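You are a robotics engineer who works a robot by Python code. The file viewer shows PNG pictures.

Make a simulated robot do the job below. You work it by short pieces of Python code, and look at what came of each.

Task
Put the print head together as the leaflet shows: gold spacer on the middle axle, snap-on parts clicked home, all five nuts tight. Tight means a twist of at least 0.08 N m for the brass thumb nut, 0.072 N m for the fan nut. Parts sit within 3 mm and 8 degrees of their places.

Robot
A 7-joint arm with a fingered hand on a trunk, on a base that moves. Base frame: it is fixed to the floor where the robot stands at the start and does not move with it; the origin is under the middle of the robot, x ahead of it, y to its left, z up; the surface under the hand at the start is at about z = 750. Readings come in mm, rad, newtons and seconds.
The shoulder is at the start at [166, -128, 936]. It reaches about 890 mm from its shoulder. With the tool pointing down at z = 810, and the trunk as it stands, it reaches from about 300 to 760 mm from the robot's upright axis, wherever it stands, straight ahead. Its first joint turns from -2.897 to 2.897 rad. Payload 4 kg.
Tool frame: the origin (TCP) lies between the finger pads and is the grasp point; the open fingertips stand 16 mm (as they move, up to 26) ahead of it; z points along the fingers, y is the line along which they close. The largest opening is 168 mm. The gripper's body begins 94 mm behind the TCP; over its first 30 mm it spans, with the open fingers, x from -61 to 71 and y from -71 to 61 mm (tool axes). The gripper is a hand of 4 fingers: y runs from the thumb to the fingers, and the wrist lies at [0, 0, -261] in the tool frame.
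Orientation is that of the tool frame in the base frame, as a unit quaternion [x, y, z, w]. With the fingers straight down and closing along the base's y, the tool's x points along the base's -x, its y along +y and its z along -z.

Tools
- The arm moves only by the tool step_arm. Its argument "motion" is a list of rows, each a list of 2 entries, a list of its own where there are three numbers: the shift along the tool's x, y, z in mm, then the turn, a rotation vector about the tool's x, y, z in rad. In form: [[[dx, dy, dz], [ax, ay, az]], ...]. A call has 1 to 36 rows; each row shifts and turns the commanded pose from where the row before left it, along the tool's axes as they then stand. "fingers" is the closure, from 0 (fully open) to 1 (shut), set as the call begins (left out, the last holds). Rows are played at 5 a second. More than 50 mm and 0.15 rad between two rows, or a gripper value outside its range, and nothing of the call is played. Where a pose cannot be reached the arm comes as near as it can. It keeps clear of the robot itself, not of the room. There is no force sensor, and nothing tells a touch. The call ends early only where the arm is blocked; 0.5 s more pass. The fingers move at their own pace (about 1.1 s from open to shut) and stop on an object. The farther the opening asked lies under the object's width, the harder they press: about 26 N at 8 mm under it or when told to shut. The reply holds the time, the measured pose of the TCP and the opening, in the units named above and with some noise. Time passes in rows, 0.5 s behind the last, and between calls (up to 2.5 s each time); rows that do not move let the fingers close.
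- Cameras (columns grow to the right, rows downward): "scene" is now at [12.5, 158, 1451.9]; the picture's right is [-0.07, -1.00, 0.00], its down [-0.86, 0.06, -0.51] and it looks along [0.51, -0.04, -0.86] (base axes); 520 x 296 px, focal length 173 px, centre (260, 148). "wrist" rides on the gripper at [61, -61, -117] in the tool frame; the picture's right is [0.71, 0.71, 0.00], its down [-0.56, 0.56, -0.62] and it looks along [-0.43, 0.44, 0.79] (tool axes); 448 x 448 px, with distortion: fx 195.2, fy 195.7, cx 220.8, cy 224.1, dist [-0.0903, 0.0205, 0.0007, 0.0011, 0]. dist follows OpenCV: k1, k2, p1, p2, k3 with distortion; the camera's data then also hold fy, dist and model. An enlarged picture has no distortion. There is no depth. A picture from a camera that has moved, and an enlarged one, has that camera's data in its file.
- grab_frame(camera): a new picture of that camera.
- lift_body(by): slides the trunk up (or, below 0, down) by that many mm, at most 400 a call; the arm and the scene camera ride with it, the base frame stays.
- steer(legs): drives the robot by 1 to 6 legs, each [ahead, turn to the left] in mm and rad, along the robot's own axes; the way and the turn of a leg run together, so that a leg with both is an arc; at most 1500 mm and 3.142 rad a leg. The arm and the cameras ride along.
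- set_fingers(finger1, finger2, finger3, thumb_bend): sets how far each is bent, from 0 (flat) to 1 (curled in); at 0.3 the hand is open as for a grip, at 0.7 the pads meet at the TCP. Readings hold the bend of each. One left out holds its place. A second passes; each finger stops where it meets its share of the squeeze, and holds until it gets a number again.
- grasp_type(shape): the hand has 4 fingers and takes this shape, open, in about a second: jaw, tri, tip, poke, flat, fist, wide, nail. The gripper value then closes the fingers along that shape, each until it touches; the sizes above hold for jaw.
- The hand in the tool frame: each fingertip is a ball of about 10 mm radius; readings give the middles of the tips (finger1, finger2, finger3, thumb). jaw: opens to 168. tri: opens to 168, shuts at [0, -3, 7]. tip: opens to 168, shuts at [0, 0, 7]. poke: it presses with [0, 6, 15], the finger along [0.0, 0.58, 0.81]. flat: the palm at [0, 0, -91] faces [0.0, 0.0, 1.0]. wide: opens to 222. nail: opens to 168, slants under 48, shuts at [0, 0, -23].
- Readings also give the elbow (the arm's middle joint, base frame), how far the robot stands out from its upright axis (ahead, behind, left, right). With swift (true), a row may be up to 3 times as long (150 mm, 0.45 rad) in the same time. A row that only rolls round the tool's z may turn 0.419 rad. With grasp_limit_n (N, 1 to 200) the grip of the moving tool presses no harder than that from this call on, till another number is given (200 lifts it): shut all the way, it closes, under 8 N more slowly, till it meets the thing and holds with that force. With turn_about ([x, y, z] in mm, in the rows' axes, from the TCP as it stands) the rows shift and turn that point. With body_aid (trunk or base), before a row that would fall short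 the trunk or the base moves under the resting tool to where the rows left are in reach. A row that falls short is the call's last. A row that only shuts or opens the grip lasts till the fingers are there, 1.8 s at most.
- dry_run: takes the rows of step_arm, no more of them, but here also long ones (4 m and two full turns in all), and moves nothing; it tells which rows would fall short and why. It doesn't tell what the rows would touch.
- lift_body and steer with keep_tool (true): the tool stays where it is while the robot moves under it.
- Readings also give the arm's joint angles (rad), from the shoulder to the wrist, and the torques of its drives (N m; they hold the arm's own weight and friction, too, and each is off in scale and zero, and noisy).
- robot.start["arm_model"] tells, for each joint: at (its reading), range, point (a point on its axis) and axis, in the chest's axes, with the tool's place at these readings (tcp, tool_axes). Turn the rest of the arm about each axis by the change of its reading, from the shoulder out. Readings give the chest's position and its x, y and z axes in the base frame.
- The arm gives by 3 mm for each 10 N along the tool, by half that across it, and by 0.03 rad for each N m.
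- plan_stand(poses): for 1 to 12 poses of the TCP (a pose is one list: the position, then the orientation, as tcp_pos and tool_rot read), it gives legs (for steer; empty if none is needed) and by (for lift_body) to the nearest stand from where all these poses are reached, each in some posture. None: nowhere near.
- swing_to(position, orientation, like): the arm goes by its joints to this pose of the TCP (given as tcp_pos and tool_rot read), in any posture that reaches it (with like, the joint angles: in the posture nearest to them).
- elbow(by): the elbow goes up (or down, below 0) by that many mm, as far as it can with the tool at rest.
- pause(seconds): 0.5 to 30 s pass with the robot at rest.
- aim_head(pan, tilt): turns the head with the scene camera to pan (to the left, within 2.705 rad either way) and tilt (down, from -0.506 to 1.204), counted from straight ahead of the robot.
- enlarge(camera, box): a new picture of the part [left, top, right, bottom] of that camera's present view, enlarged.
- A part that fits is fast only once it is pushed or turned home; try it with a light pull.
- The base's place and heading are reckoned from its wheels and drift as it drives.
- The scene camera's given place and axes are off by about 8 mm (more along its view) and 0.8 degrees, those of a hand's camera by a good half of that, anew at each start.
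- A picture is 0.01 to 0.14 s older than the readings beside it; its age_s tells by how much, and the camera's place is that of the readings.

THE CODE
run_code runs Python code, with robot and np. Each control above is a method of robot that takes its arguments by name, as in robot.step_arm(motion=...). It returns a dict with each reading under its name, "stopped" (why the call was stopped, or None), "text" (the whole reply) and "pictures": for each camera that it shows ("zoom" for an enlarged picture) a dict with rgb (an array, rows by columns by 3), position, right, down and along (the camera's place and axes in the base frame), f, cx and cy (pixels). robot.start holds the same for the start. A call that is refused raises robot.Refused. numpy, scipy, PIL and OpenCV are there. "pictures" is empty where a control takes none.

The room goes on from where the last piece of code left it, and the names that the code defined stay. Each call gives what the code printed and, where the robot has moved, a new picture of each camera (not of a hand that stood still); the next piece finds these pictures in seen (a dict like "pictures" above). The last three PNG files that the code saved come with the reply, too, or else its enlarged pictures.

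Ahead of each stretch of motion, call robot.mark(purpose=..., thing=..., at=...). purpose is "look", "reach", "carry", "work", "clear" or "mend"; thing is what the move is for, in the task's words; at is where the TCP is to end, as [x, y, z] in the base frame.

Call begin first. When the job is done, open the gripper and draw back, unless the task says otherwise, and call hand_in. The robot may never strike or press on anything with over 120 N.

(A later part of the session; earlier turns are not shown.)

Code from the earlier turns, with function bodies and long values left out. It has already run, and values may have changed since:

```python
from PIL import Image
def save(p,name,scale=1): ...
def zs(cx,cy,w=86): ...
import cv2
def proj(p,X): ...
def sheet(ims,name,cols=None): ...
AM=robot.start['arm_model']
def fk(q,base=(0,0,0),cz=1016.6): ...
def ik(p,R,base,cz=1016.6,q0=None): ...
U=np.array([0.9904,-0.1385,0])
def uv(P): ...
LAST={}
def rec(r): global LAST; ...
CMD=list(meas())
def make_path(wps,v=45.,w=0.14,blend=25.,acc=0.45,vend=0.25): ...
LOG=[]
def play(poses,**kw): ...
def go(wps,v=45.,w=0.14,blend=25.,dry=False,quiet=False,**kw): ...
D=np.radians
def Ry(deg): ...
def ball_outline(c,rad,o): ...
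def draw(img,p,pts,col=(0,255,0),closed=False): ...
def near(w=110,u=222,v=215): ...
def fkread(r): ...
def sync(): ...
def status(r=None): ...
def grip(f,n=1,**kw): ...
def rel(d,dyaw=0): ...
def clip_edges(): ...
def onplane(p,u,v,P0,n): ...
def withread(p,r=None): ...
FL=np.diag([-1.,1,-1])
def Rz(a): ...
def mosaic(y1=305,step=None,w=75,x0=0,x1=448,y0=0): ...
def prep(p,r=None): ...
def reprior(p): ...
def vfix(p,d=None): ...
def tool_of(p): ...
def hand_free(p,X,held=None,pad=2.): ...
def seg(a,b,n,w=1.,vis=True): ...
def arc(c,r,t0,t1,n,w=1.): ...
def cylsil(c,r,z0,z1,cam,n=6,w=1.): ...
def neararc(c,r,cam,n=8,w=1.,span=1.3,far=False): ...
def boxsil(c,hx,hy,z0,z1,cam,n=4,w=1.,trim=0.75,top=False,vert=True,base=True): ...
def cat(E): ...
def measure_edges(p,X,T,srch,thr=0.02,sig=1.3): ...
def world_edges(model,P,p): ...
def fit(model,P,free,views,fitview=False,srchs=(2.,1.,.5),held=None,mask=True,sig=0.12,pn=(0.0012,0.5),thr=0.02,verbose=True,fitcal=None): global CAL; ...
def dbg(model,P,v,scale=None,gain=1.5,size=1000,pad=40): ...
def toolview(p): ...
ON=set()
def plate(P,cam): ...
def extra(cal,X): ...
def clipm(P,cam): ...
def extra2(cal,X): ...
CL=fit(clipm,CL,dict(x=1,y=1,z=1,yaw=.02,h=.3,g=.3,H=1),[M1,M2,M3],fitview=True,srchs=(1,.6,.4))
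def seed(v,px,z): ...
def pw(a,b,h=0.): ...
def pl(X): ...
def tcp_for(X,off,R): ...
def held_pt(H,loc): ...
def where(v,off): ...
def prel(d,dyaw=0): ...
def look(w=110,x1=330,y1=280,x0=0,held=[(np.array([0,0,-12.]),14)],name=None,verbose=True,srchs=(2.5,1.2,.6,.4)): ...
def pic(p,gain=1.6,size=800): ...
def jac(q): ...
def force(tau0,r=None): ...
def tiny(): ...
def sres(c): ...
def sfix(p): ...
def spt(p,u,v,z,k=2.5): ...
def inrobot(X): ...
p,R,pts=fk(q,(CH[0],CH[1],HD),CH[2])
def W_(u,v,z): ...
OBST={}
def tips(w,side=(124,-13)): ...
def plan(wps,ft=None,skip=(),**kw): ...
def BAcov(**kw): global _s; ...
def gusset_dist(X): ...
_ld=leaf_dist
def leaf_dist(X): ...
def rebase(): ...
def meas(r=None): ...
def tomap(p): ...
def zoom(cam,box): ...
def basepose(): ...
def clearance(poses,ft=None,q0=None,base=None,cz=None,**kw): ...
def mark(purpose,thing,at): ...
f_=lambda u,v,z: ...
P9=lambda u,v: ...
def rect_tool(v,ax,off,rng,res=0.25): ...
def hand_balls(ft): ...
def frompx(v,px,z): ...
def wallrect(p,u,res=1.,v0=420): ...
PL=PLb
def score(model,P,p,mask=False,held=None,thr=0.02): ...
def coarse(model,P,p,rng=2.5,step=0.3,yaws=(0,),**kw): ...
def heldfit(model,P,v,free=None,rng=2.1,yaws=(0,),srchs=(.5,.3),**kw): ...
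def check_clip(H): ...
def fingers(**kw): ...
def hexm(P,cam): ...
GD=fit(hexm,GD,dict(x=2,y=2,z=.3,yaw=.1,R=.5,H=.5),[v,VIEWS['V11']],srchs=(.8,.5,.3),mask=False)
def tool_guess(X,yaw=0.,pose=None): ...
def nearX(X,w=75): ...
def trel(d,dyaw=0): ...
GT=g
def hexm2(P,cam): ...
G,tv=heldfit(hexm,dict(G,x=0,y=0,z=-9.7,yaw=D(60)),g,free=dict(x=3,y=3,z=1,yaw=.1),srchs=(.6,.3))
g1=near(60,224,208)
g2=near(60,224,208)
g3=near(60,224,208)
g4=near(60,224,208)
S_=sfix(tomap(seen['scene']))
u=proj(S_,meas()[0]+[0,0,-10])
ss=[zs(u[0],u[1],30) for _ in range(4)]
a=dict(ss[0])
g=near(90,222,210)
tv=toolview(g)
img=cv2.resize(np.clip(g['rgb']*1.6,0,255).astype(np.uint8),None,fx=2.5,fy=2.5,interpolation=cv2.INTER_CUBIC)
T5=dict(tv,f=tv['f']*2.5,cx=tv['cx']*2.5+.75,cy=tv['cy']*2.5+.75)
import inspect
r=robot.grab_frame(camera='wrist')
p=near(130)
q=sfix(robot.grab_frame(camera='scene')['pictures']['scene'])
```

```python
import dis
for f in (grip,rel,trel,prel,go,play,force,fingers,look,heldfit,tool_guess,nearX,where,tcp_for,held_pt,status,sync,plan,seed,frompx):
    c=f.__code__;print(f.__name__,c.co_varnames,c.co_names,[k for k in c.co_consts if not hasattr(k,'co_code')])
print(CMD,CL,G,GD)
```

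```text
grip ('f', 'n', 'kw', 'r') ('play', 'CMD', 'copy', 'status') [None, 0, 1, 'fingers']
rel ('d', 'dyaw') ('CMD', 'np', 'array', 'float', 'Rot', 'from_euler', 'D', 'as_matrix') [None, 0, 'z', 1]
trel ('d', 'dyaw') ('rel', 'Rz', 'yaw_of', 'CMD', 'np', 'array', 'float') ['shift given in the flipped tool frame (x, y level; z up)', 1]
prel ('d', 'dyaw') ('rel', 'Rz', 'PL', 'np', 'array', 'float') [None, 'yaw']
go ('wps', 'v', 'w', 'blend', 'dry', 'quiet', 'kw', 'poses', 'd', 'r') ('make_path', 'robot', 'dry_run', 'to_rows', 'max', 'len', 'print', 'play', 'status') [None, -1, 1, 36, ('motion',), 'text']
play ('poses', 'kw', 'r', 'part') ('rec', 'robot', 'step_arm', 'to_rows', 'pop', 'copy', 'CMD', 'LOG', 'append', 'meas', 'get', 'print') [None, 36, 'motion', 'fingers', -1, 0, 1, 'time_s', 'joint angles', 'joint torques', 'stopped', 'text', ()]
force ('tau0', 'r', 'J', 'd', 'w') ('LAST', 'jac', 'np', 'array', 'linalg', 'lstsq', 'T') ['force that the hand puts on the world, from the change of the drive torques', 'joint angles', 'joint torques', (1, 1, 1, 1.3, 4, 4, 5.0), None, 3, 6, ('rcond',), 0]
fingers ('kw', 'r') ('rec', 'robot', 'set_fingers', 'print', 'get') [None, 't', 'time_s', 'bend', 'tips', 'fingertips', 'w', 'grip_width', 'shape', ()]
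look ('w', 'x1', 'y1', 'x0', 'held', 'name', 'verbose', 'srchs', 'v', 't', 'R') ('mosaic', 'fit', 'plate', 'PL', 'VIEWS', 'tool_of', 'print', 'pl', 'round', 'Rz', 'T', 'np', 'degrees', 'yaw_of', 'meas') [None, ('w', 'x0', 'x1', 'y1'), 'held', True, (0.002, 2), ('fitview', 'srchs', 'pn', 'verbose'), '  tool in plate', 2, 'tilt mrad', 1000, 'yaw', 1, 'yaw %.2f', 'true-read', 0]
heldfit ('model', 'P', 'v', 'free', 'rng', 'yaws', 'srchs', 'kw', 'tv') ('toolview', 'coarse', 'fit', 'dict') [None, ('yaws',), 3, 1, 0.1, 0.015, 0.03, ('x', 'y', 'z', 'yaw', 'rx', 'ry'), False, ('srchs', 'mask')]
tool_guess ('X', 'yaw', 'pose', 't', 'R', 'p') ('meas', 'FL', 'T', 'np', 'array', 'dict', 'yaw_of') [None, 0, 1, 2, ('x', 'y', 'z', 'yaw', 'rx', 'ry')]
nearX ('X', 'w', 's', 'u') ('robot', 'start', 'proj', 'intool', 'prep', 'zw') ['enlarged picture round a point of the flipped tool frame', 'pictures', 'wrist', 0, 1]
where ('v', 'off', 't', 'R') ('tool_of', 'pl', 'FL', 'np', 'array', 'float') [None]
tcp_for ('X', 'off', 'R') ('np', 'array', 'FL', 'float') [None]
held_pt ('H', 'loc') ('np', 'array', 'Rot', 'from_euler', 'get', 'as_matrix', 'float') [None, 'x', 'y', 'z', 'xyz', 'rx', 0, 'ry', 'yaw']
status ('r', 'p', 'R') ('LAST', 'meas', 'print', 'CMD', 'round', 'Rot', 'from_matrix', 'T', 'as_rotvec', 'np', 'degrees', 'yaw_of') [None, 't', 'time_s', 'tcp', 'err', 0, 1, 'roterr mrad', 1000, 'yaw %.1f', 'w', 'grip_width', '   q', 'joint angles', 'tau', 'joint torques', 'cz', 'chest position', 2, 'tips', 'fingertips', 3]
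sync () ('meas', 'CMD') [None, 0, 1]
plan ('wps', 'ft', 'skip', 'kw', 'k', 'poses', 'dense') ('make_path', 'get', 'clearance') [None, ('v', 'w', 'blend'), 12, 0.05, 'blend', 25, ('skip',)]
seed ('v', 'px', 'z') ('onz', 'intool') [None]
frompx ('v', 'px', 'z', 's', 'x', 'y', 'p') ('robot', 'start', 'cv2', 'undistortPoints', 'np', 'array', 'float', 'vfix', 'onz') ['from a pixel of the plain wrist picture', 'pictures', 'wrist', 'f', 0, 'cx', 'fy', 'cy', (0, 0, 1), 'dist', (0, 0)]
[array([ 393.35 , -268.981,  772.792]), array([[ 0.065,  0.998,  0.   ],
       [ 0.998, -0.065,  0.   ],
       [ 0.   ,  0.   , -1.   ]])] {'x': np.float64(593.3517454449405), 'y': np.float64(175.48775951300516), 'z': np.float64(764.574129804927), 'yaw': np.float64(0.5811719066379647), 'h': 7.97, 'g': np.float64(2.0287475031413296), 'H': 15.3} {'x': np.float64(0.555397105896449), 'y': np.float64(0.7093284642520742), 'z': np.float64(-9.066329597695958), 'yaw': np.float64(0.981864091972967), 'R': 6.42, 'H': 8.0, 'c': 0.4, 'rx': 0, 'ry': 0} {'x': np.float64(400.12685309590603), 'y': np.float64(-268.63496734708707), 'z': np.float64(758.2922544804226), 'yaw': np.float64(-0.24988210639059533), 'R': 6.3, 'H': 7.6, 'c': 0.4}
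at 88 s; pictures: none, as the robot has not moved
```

```python
for l in LOG[-8:]: print(l)
tauA=np.array(LAST['joint torques'])
mark('mend','gold spacer',CMD[0]+[0,0,4])
play([rel([0,0,4])]);status()
print('force before lift',-force(tauA))
v=nearX([0,0,-17],60)
grip(0.87,2,grasp_limit_n=3)
print(LAST['shape'],LAST['fingertips'])
v2=nearX([0,0,-17],60)
sheet([pic(v,size=600),pic(v2,size=600)],'a.png')
```

```text
(73.7, array([ 400.228, -269.297,  765.613]), array([[-0.127,  0.992,  0.   ],
       [ 0.992,  0.127,  0.   ],
       [ 0.   ,  0.   , -1.   ]]), (array([ 397. , -269.9,  767.8]), array([[-0.128,  0.992,  0.   ],
       [ 0.992,  0.128, -0.003],
       [-0.003, -0.   , -1.   ]])), [1.927, -0.946, 0.796, 1.847, 0.003, 0.497, -1.262], [0.0, -0.63, -13.28, -2.77, -0.08, -0.12, -0.04])
(75.2, array([ 400.228, -269.297,  780.613]), array([[-0.127,  0.992,  0.   ],
       [ 0.992,  0.127,  0.   ],
       [ 0.   ,  0.   , -1.   ]]), (array([ 396.7, -271.4,  781.8]), array([[-0.128,  0.992,  0.   ],
       [ 0.992,  0.128, -0.003],
       [-0.003, -0.   , -1.   ]])), [1.927, -0.944, 0.756, 1.859, 0.002, 0.525, -1.265], [0.05, -0.44, -14.2, -3.32, -0.01, -0.02, -0.03])
(76.4, array([ 400.228, -269.297,  775.613]), array([[-0.127,  0.992,  0.   ],
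       [ 0.992,  0.127,  0.   ],
       [ 0.   ,  0.   , -1.   ]]), (array([ 396.7, -270.7,  776.7]), array([[-0.128,  0.992,  0.   ],
       [ 0.992,  0.128,  0.   ],
       [ 0.   ,  0.   , -1.   ]])), [1.922, -0.942, 0.77, 1.857, 0.002, 0.515, -1.262], [0.6, -0.49, -14.35, -3.49, -0.03, -0.08, -0.09])
(77.9, array([ 399.422, -269.299,  763.013]), array([[-0.022,  1.   ,  0.   ],
       [ 1.   ,  0.022,  0.   ],
       [ 0.   ,  0.   , -1.   ]]), (array([ 396.7, -271. ,  767.8]), array([[-0.025,  1.   , -0.001],
       [ 1.   ,  0.025, -0.001],
       [-0.001, -0.001, -1.   ]])), [1.908, -0.922, 0.794, 1.857, 0.003, 0.49, -1.164], [-0.23, -0.7, -12.22, -2.65, -0.03, -0.41, -0.02])
(80.3, array([ 399.422, -269.299,  779.013]), array([[-0.022,  1.   ,  0.   ],
       [ 1.   ,  0.022,  0.   ],
       [ 0.   ,  0.   , -1.   ]]), (array([ 395.8, -271.1,  779.4]), array([[-0.025,  1.   , -0.001],
       [ 1.   ,  0.025, -0.001],
       [-0.001, -0.001, -1.   ]])), [1.908, -0.922, 0.754, 1.871, 0.002, 0.517, -1.166], [-0.05, -0.12, -14.18, -3.31, -0.03, -0.07, -0.04])
(82.9, array([ 393.35 , -268.981,  767.192]), array([[ 0.065,  0.998,  0.   ],
       [ 0.998, -0.065,  0.   ],
       [ 0.   ,  0.   , -1.   ]]), (array([ 390.7, -269.2,  768.2]), array([[ 0.059,  0.998, -0.001],
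       [ 0.998, -0.059,  0.001],
       [ 0.001, -0.001, -1.   ]])), [1.906, -0.904, 0.784, 1.876, 0.002, 0.483, -1.096], [0.39, -0.53, -14.41, -2.92, 0.06, -0.14, -0.06])
(87.2, array([ 393.35 , -268.981,  768.792]), array([[ 0.065,  0.998,  0.   ],
       [ 0.998, -0.065,  0.   ],
       [ 0.   ,  0.   , -1.   ]]), (array([ 392.7, -270.6,  771.2]), array([[ 0.058,  0.998,  0.001],
       [ 0.998, -0.058,  0.001],
       [ 0.001,  0.001, -1.   ]])), [1.904, -0.904, 0.775, 1.878, 0.0, 0.489, -1.096], [0.71, -0.05, -12.93, -2.69, 0.22, 0.0, -0.05])
(88.3, array([ 393.35 , -268.981,  772.792]), array([[ 0.065,  0.998,  0.   ],
       [ 0.998, -0.065,  0.   ],
       [ 0.   ,  0.   , -1.   ]]), (array([ 391., -272.,  773.]), array([[ 0.059,  0.998, -0.003],
       [ 0.998, -0.059,  0.   ],
       [-0.   , -0.003, -1.   ]])), [1.904, -0.902, 0.766, 1.88, 0.002, 0.494, -1.098], [0.4, -0.41, -14.45, -3.15, 0.03, 0.02, -0.03])
t 89.2 tcp [ 389.7 -271.2  777.6] err [-3.7 -2.2  0.8] roterr mrad [0. 3. 6.] yaw -93.4 w 111.4
   q [1.948, -0.958, 0.773, 1.854, 0.002, 0.517, -1.086] tau [0.0, -0.17, -14.98, -3.14, -0.11, -0.07, -0.05] cz 1107.4 tips [0.3, 12.4, 11.0] [-0.1, -9.1, 7.3]
force before lift [-0.477  0.044 -0.692]
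t 90.2 tcp [ 389.6 -271.2  777.8] err [-3.8 -2.2  1. ] roterr mrad [0. 3. 6.] yaw -93.4 w 20.8
   q [1.948, -0.956, 0.771, 1.854, 0.002, 0.517, -1.086] tau [0.08, -0.4, -14.32, -3.16, -0.02, -0.05, -0.06] cz 1107.4 tips [0.3, 19.9, 7.8] [0.1, -19.7, 7.4]
tip [[124.4, -0.3, -13.4], [0.3, 19.9, 7.8], [-124.1, -0.6, -11.9], [0.1, -19.7, 7.4]]
at 90 s; pictures: scene, wrist, a.png
```

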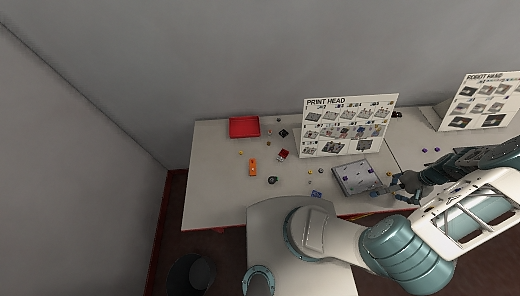

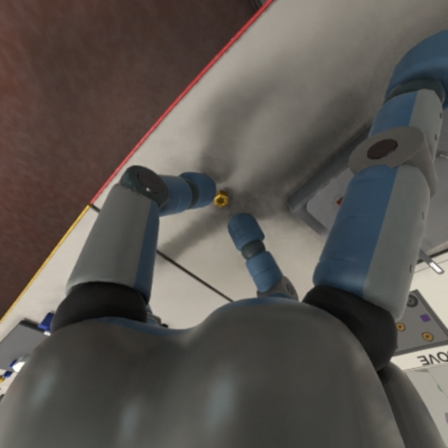

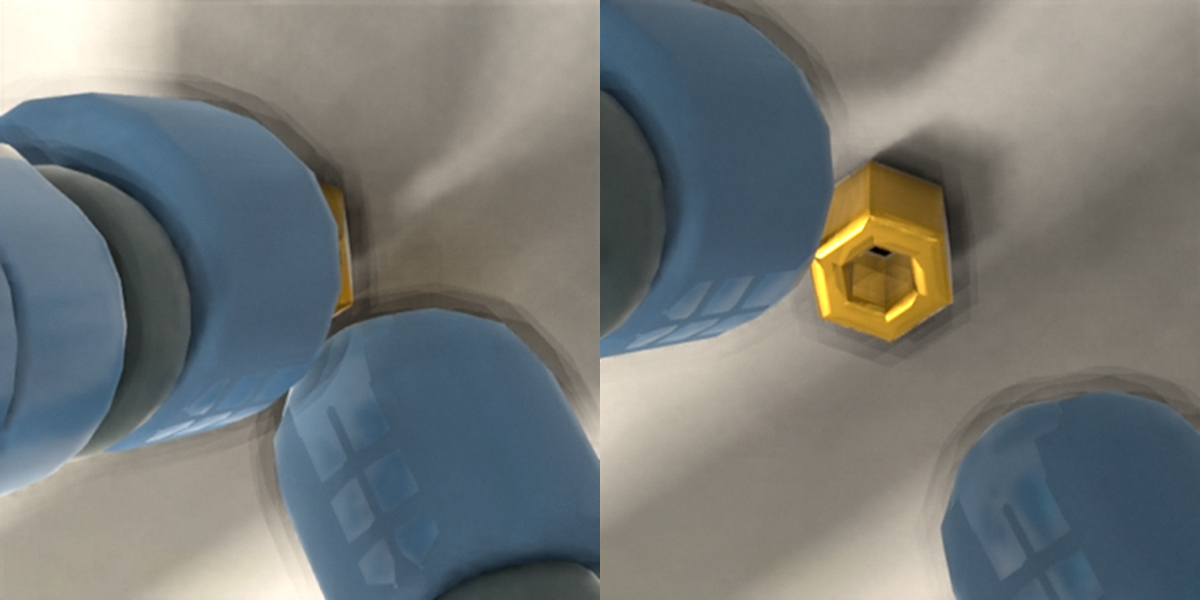

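```python
vv=nearX([0,-3,-22],32)
G0=dict(G,x=0.,y=-3.,z=-19.)
tv=toolview(vv)
Gc=coarse(hexm,G0,tv,rng=3,step=0.3,yaws=np.radians([-10,-5,0,5,10]))
Gn=fit(hexm,Gc,dict(x=3,y=3,z=3,yaw=.1,H=.5),[tv],srchs=(.6,.3,.2),mask=False)
Gm=fit(hexm,dict(Gc,z=758-777.7),dict(x=3,y=3,R=.5,yaw=.1,H=.5),[tv],srchs=(.8,.4,.2),mask=False)
dbg(hexm,Gn,tv,size=800,gain=1.2,pad=90).save('a.png')
print([fkread(LAST)][0])
```

```text
view 0 edges 39/46 inl 39 mad 0.019
   x=0.93(0.39) y=-1.22(0.40) z=-20.09(0.86) yaw=52.96(0.84) H=8.69(0.23)
  view 0 edges 40/46 inl 40 mad 0.024
   x=0.77(0.04) y=-1.36(0.05) R=6.38(0.04) yaw=53.10(0.85) H=8.74(0.20)
(array([ 389.917, -271.15 ,  778.311]), array([[ 0.06 ,  0.998, -0.002],
       [ 0.998, -0.06 , -0.   ],
       [-0.   , -0.002, -1.   ]]))
at 90 s; pictures: a.png
```

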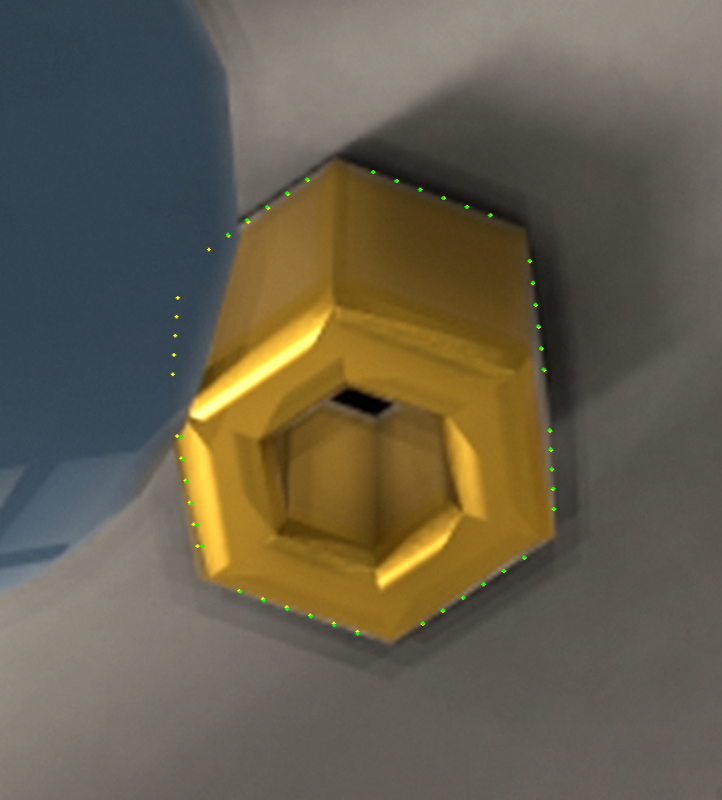

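```python
tau0=np.mean([LOG[-1][5],LOG[-2][5]],0)
tgt=trel([0.85,-1.3,767.0-CMD[0][2]],-6)
mark('reach','gold spacer',tgt[0])
go([tgt],v=8)
print(force(tau0))
vv=nearX([0,0,-12],36);tv=toolview(vv)
G0=dict(Gn,x=0.,y=0.,z=-9.,yaw=np.radians(59),H=8.7)
Gc=coarse(hexm,G0,tv,rng=2,step=0.2,yaws=np.radians([-3,0,3]))
G1_=fit(hexm,Gc,dict(x=3,y=3,z=1,yaw=.1),[tv],srchs=(.6,.3,.2),mask=False)
dbg(hexm,G1_,tv,size=600,gain=1.2,pad=120).save('a.png')
```

```text
t 91.3 tcp [ 388.8 -271.1  769.2] err [-3.2 -1.4  2.2] roterr mrad [ 0.  3. -2.] yaw -99.8 w 20.8
   q [1.936, -0.937, 0.794, 1.854, 0.002, 0.494, -0.983] tau [-0.26, -0.06, -14.56, -3.22, -0.06, 0.04, -0.08] cz 1107.4 tips [0.3, 19.9, 7.8] [0.1, -19.7, 7.4]
[-0.081  0.251  0.294]
  view 0 edges 46/46 inl 46 mad 0.037
   x=0.01(0.16) y=-0.70(0.17) z=-10.45(0.37) yaw=59.70(0.80)
at 91 s; pictures: scene, wrist, a.png
```

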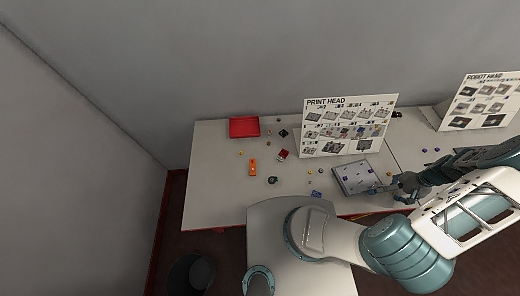

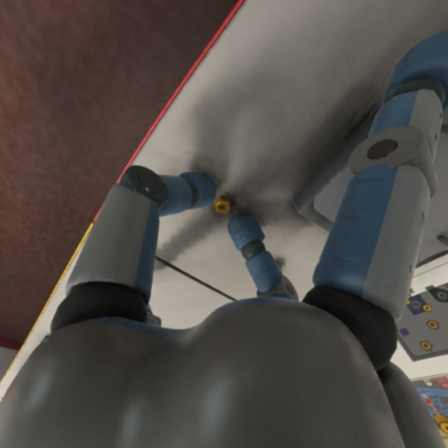

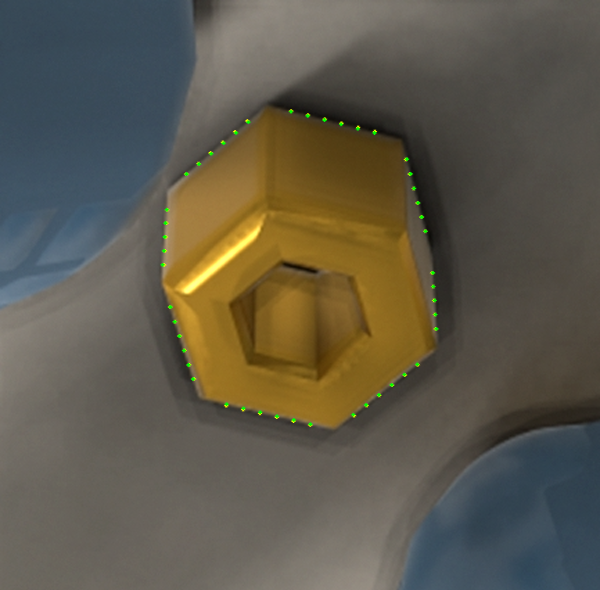

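```python
def gfit(G0,w=36,z=None,free=None,rng=2,yaws=(-3,0,3),size=500,name=None):
    vv=nearX([G0['x'],G0['y'],G0['z']-3],w);tv=toolview(vv)
    Gc=coarse(hexm,G0,tv,rng=rng,step=0.2,yaws=np.radians(yaws))
    Gf=fit(hexm,Gc,free or dict(x=3,y=3,z=1,yaw=.1),[tv],srchs=(.6,.3,.2),mask=False)
    return Gf,dbg(hexm,Gf,tv,size=size,gain=1.2,pad=120)
play([trel([0,0,-1.6])]);status();print(force(tau0))
Ga,i1=gfit(G1_)
mark('work','gold spacer',CMD[0])
grip(1.0,1,grasp_limit_n=2.5);print(force(tau0),LAST['fingertips'])
a=nearX([0,0,-12],50)
sheet([i1,pic(a,size=600)],'a.png')
```

```text
t 91.7 tcp [ 388.9 -270.8  768.2] err [-3.1 -1.1  2.8] roterr mrad [-1.  2.  1.] yaw -99.7 w 20.5
   q [1.934, -0.935, 0.798, 1.852, 0.002, 0.492, -0.983] tau [-0.35, -0.17, -12.94, -2.84, 0.05, -0.26, -0.07] cz 1107.5 tips [0.3, 19.9, 7.8] [0.1, -19.7, 7.4]
[ 0.113 -0.9   -5.074]
  view 0 edges 46/46 inl 46 mad 0.038
   x=0.17(0.16) y=-0.50(0.17) z=-9.85(0.37) yaw=59.90(0.82)
t 92.5 tcp [ 389.4 -270.9  768.9] err [-2.6 -1.2  3.5] roterr mrad [-3.  3.  1.] yaw -99.7 w 5.5
   q [1.934, -0.935, 0.798, 1.852, 0.002, 0.492, -0.983] tau [0.07, -0.51, -12.74, -2.42, -0.15, -0.1, -0.05] cz 1107.5 tips [-0.4, 14.0, 6.7] [-0.5, -13.3, 7.1]
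[ 0.289 -0.038 -5.086] [[124.4, -0.3, -13.4], [-0.4, 14.0, 6.7], [-124.1, -0.6, -11.9], [-0.5, -13.3, 7.1]]
at 92 s; pictures: scene, wrist, a.png
```

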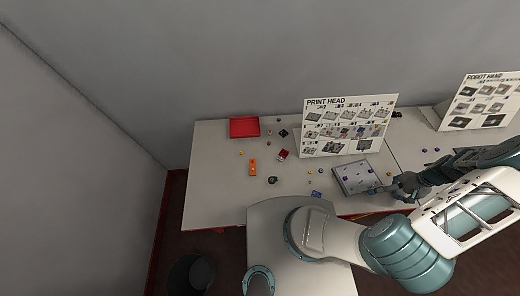

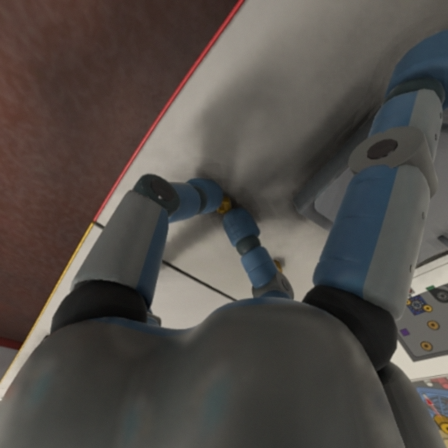

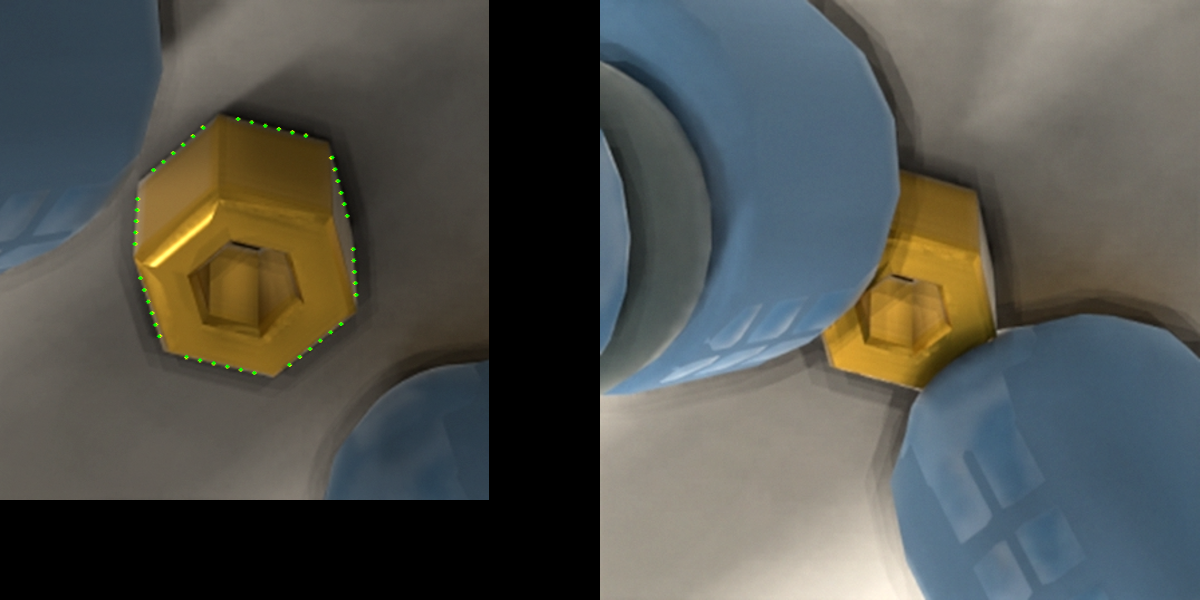

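```python
r=rec(robot.pause(seconds=0.5));status();print(force(tau0),LAST['fingertips'],LAST['bend'])
Gb,i2=gfit(Ga,rng=1)
b=nearX([0,0,-12],50)
sheet([i2,pic(b,size=600)],'a.png')
```

```text
t 93.0 tcp [ 390.  -271.9  767. ] err [-2.  -2.2  1.6] roterr mrad [-0.  0.  1.] yaw -99.7 w 10.2
   q [1.934, -0.935, 0.799, 1.852, 0.0, 0.49, -0.983] tau [0.59, -0.14, -13.22, -2.28, 0.05, 0.08, -0.05] cz 1107.4 tips [-0.3, 14.1, 5.7] [0.4, -14.2, 5.6]
[-0.651  0.348 -3.302] [[119.1, -0.1, -8.8], [-0.3, 14.1, 5.7], [-120.0, -0.1, -9.2], [0.4, -14.2, 5.6]] [0.08, 0.68, 0.08, 0.67]
  view 0 edges 31/46 inl 31 mad 0.025
   x=0.06(0.22) y=-0.09(0.25) z=-9.76(0.51) yaw=56.36(0.98)
at 93 s; pictures: scene, wrist, a.png
```

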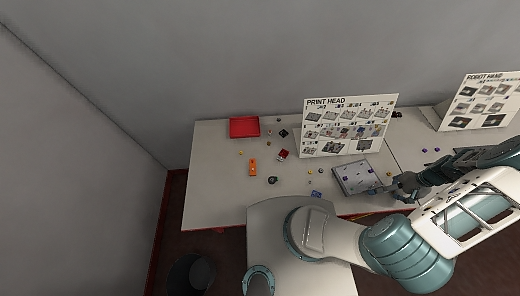

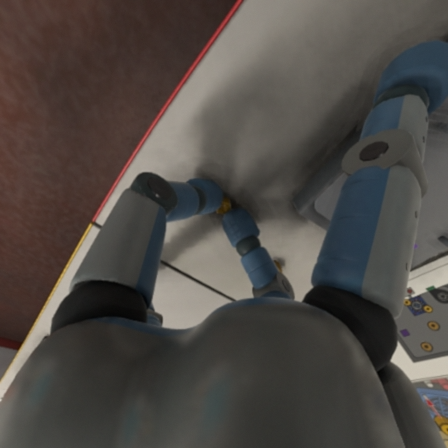

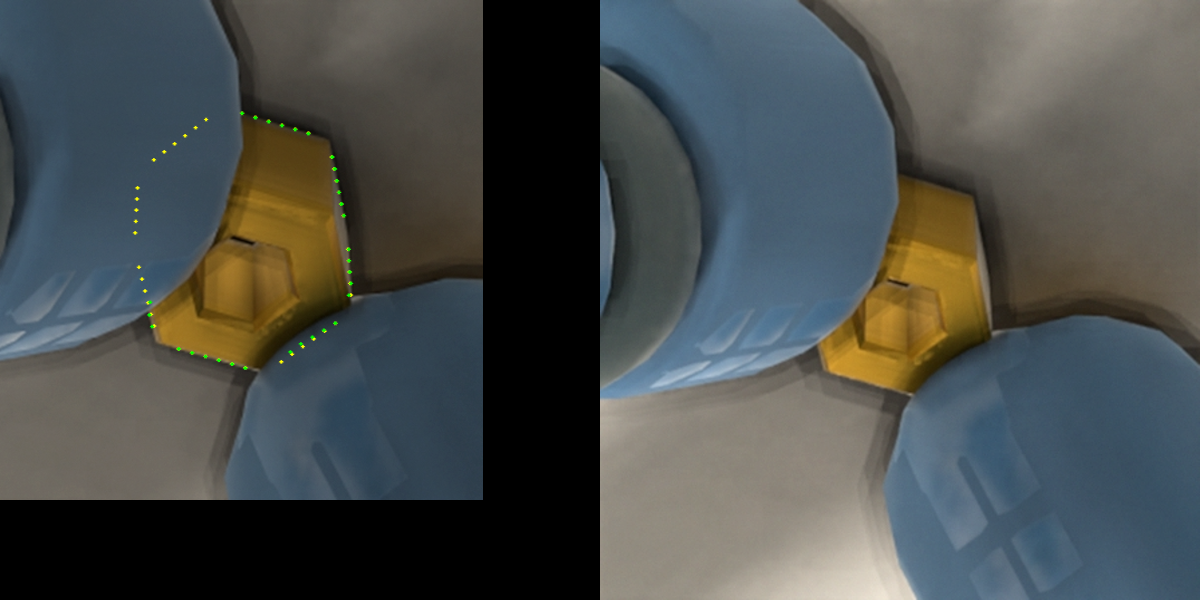

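```python
mark('carry','gold spacer',CMD[0]+[0,0,9])
play([rel([0,0,3]),rel([0,0,9])]);status();print(force(tau0),LAST['fingertips'],LAST['bend'])
Gc_,i3=gfit(Gb,rng=1.5)
c=nearX([0,0,-12],50)
sheet([i3,pic(c,size=600)],'a.png')
```

```text
t 93.7 tcp [ 388.1 -271.8  777.8] err [-3.9 -2.1  3.4] roterr mrad [-1.  2.  1.] yaw -99.7 w 10.2
   q [1.934, -0.935, 0.773, 1.861, 0.002, 0.51, -0.984] tau [-0.12, -0.39, -14.3, -3.44, 0.0, 0.04, -0.04] cz 1107.4 tips [-0.3, 14.1, 5.7] [0.4, -14.2, 5.6]
[-0.157  0.101 -0.035] [[119.2, -0.1, -8.3], [-0.3, 14.1, 5.7], [-118.8, 0.1, -7.6], [0.4, -14.2, 5.6]] [0.09, 0.68, 0.09, 0.67]
  view 0 edges 31/46 inl 31 mad 0.023
   x=-0.03(0.21) y=-0.30(0.24) z=-9.76(0.48) yaw=55.74(0.99)
at 94 s; pictures: scene, wrist, a.png
```

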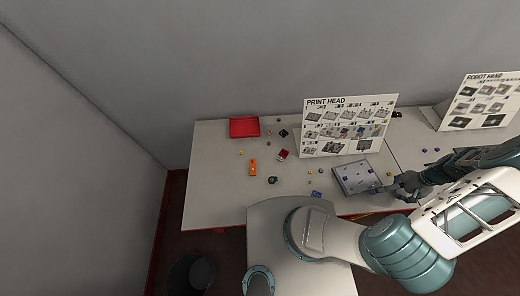

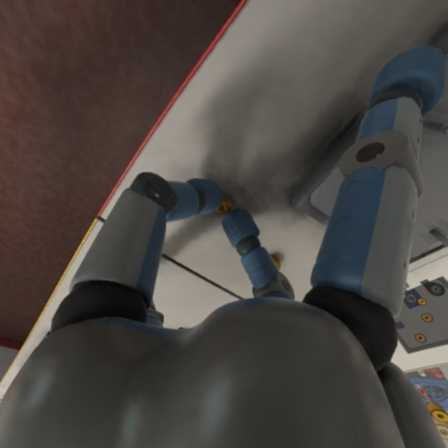

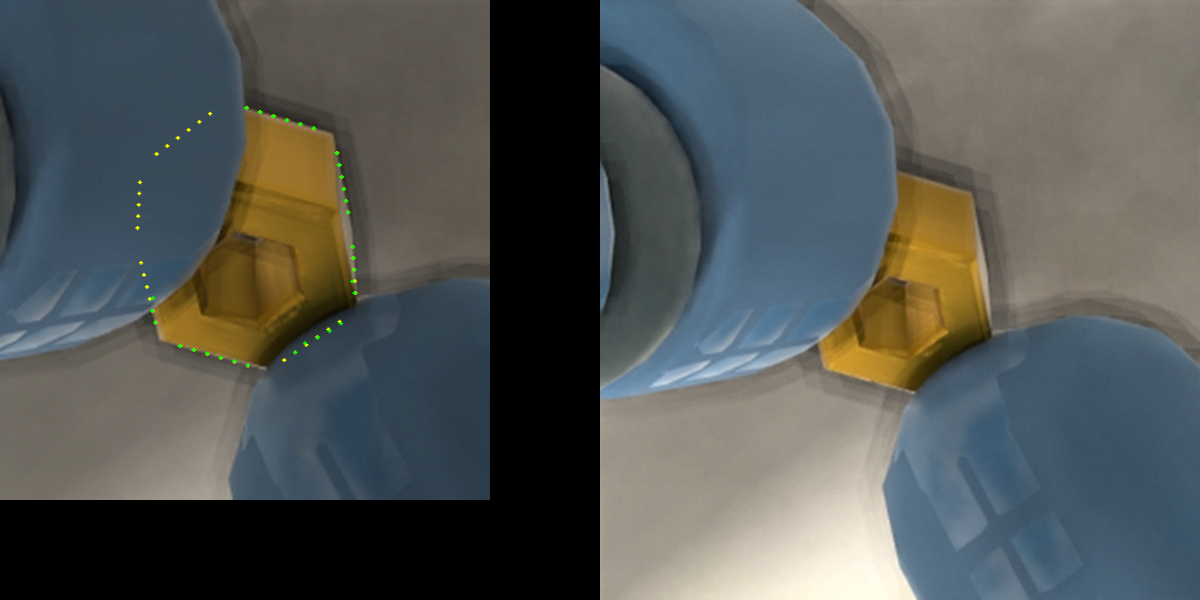

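```python
print(OBST, ON)
HG=Gc_;offG=held_pt(HG,[0,0,-8.4]);print(offG)
Rg=Ry(-52.8);pg=tcp_for(pw(0,0,27+4),offG,Rg);print(pg)
wps=[rel([6,8,52],10),(pg+[-12,-15,10],Ry(-58)),(pg,Rg)]
plan(wps,ft=tips(8,(105,2)),skip=('aM',))
plan([(pg,Rg),(pg-[0,0,31],Rg)],ft=tips(8,(98,5)),skip=('aM','plate'))
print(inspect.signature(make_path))
go(wps,dry=True)
```

```text
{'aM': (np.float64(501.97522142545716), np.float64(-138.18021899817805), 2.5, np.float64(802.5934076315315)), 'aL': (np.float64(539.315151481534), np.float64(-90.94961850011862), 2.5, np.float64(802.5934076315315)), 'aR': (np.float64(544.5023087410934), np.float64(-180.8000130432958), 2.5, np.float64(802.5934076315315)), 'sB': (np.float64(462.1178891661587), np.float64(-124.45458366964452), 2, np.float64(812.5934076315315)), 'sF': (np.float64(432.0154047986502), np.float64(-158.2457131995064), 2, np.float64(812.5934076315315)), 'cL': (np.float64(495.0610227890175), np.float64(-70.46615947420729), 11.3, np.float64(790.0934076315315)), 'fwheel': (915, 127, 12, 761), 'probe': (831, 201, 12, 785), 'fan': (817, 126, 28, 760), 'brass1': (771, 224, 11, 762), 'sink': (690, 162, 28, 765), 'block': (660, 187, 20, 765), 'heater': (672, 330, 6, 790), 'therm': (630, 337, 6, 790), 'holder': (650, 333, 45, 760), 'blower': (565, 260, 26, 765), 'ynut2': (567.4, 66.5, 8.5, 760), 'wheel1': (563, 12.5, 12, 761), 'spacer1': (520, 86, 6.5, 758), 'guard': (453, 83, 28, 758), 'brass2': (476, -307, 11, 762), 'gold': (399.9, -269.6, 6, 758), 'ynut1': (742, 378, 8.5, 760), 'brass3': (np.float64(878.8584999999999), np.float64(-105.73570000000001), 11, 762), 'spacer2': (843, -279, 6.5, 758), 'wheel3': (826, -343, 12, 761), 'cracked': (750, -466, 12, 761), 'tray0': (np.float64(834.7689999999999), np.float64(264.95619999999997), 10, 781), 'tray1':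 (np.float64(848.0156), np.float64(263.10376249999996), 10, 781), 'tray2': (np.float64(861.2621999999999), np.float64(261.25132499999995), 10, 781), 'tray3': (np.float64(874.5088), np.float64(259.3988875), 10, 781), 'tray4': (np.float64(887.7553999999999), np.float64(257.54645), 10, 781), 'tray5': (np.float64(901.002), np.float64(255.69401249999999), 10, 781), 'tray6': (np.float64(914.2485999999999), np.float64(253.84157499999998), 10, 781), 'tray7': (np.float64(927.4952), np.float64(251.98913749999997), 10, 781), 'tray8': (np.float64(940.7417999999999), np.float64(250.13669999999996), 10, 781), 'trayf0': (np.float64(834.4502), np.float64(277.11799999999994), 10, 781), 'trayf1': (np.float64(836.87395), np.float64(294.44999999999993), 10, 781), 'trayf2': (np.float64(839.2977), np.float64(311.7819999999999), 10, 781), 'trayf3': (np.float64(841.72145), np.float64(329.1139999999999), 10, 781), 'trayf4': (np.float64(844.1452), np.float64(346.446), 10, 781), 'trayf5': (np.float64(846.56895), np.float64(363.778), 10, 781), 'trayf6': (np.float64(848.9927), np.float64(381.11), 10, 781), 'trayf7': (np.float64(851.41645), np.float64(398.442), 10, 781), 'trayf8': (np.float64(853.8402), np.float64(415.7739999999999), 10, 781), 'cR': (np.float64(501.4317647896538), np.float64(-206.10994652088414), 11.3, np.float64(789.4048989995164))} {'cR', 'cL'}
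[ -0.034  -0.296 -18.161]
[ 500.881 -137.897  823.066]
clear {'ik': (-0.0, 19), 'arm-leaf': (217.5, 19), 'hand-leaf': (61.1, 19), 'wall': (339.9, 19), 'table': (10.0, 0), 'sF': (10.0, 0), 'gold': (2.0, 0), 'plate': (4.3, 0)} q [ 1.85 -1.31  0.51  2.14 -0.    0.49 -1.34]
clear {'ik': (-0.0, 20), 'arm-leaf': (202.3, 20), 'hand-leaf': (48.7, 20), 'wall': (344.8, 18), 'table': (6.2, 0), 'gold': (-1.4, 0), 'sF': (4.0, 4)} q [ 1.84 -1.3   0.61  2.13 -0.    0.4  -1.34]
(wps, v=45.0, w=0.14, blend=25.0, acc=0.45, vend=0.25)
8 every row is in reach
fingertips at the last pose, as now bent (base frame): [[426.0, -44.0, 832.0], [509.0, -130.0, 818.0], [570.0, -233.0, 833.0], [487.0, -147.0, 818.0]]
at 94 s; pictures: scene, wrist
```

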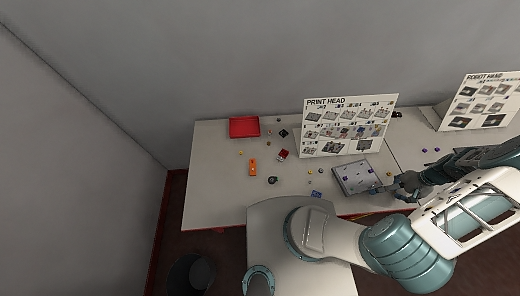

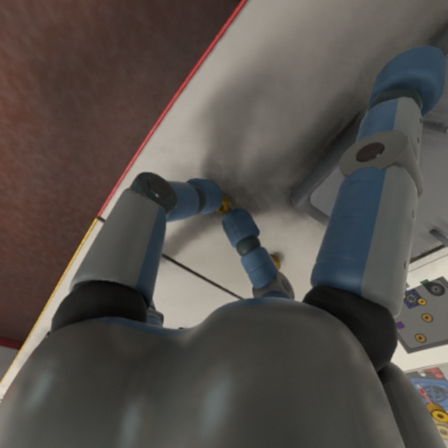

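```python
OBST.pop('gold')
CMD[0]=CMD[0]+np.array([-3.3,-1.7,2.8])
mark('carry','gold spacer',pg)
wps=[rel([6,8,52],10),(pg+[-12,-15,10],Ry(-58)),(pg,Rg)]
go(wps,v=35)
HG,i3=gfit(HG,rng=1.5);offG=held_pt(HG,[0,0,-8.4])
v=look(name='V7');print('spacer bottom in plate',where(v,offG))
sheet([i3,dbg(plate,PL,v,size=900)],'a.png')
```

```text
t 95.7 tcp [ 501.6 -136.2  821. ] err [ 0.7  1.7 -2.1] roterr mrad [2. 4. 8.] yaw -52.4 w 10.1
   q [1.806, -1.271, 0.487, 2.171, -0.002, 0.487, -1.342] tau [0.56, -0.35, -11.31, -3.05, -0.11, -0.14, -0.11] cz 1102.4 tips [-0.2, 12.3, 5.1] [0.0, -13.0, 6.0]
  view 0 edges 5/46 inl 4 mad 0.065
   x=-0.44(0.38) y=0.72(0.51) z=-9.76(0.97) yaw=56.52(3.39)
  view 0 edges 180/260 inl 161 mad 0.028 d [ 1.7 -1.2  2. ] [ 0.5  -1.18 -0.81] sd [0.14 0.15 0.06]
  tool in plate [-1.48  2.41 47.27] tilt mrad [-4.1  3.9] yaw -55.85 true-read [-2.6  0.5  0.2]
spacer bottom in plate [-1.2    3.246 29.114]
at 96 s; pictures: scene, wrist, a.png
```

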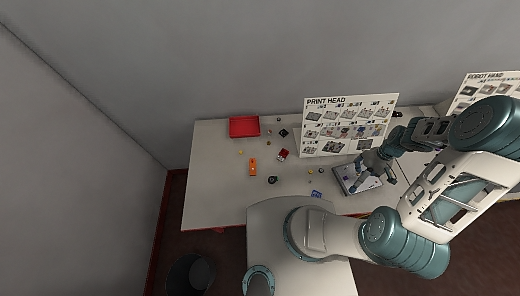

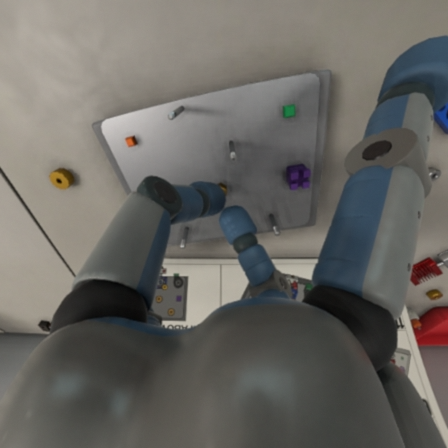

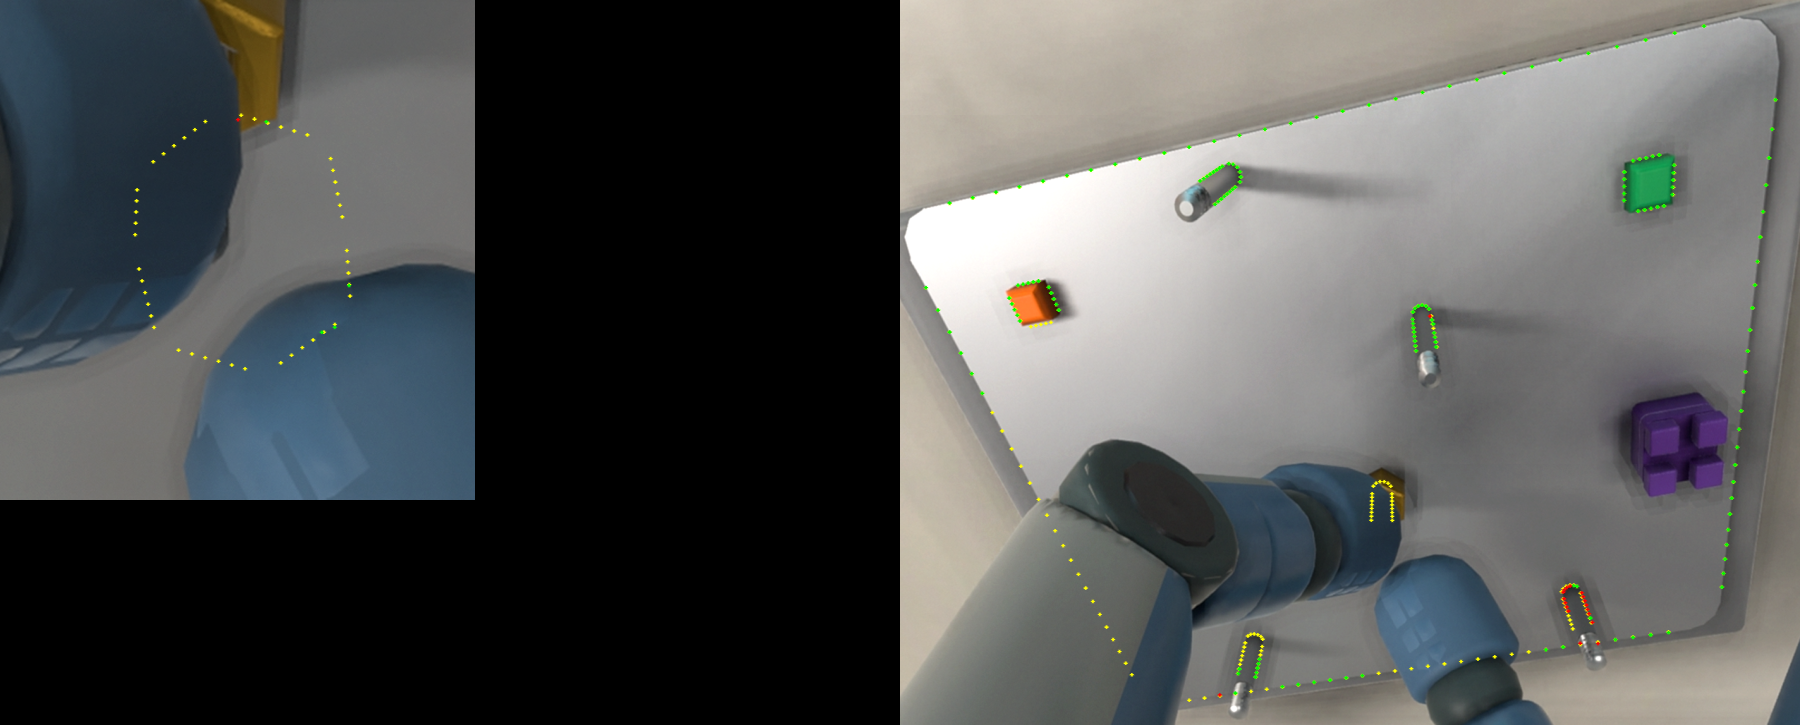

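```python
vp=vfix(v)
u=proj(vp,pw(0,0,8));print(u)
t_,R_=tool_of(v)
Xt=FL@R_.T@(pw(0,0,10)-t_);print(Xt)
z=nearX(Xt,40);z['d']=v['d'].copy()
Gw=dict(x=PL['x'],y=PL['y'],z=PL['z']+8.4,yaw=PL['yaw'],R=6.42,H=8.4,c=.4)
i1=dbg(hexm,Gw,z,size=700,pad=130,gain=1.8)
q=sfix(robot.grab_frame(camera='scene')['pictures']['scene']);u=proj(q,pw(0,0,8));print(u)
s=zs(u[0],u[1],40)
sheet([i1,pic(s,size=900)],'a.png')
```

```text
[1549.025 1360.927]
[  3.026  -0.086 -37.258]
[358.238 174.53 ]
at 96 s; pictures: a.png
```

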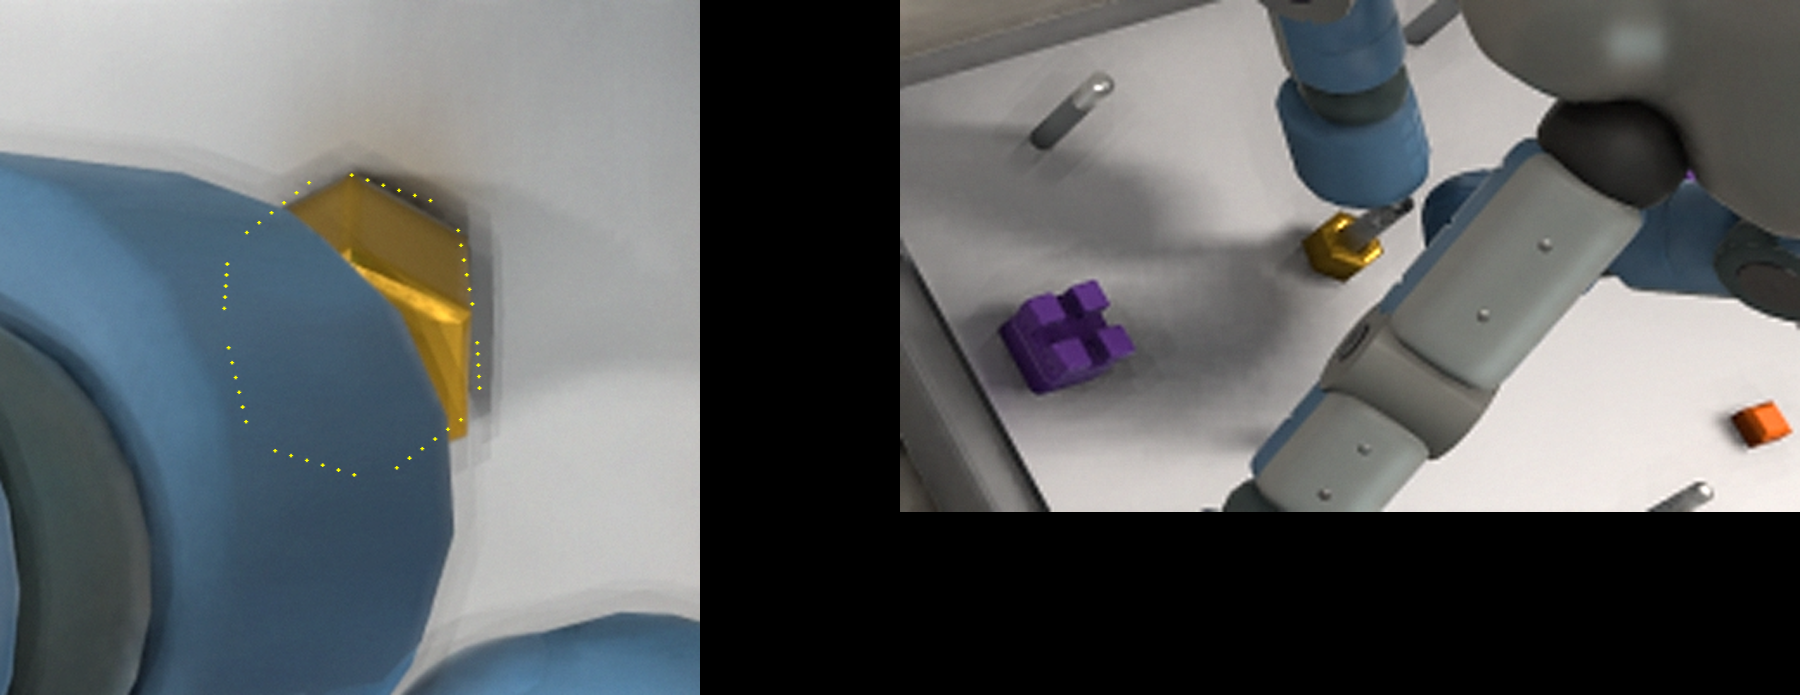

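```python
ON.add('aM')
print({k:np.round(v,3).tolist() for k,v in AM.items() if k!='slides'})
print(basepose(),uv(np.r_[basepose()[:2],0]))
pts=fk(np.array(LAST['joint angles']),basepose(),LAST['chest position'][2])[2];print(np.round(pts))
TH=np.arctan2(U[1],U[0]);print(np.degrees(TH))
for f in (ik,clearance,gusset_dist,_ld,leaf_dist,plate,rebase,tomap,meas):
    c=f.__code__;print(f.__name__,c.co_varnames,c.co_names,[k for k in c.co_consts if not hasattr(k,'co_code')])
```

```text
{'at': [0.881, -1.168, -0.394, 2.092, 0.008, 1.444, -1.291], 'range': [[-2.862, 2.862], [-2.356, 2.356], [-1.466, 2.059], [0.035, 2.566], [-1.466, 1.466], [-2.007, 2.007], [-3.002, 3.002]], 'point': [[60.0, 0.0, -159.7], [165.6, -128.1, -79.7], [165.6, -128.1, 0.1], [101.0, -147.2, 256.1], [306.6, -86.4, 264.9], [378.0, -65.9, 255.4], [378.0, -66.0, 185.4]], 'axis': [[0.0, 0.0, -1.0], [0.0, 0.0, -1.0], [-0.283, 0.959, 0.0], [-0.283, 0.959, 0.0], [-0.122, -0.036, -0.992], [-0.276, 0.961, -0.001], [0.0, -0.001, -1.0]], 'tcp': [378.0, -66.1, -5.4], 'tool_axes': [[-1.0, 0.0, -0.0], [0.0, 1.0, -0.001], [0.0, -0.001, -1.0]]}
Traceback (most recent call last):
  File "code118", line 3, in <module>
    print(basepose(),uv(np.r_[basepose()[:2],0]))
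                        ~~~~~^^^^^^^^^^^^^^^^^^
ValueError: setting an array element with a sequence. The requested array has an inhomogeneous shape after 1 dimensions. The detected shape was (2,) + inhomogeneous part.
at 96 s; pictures: none, as the robot has not moved
```

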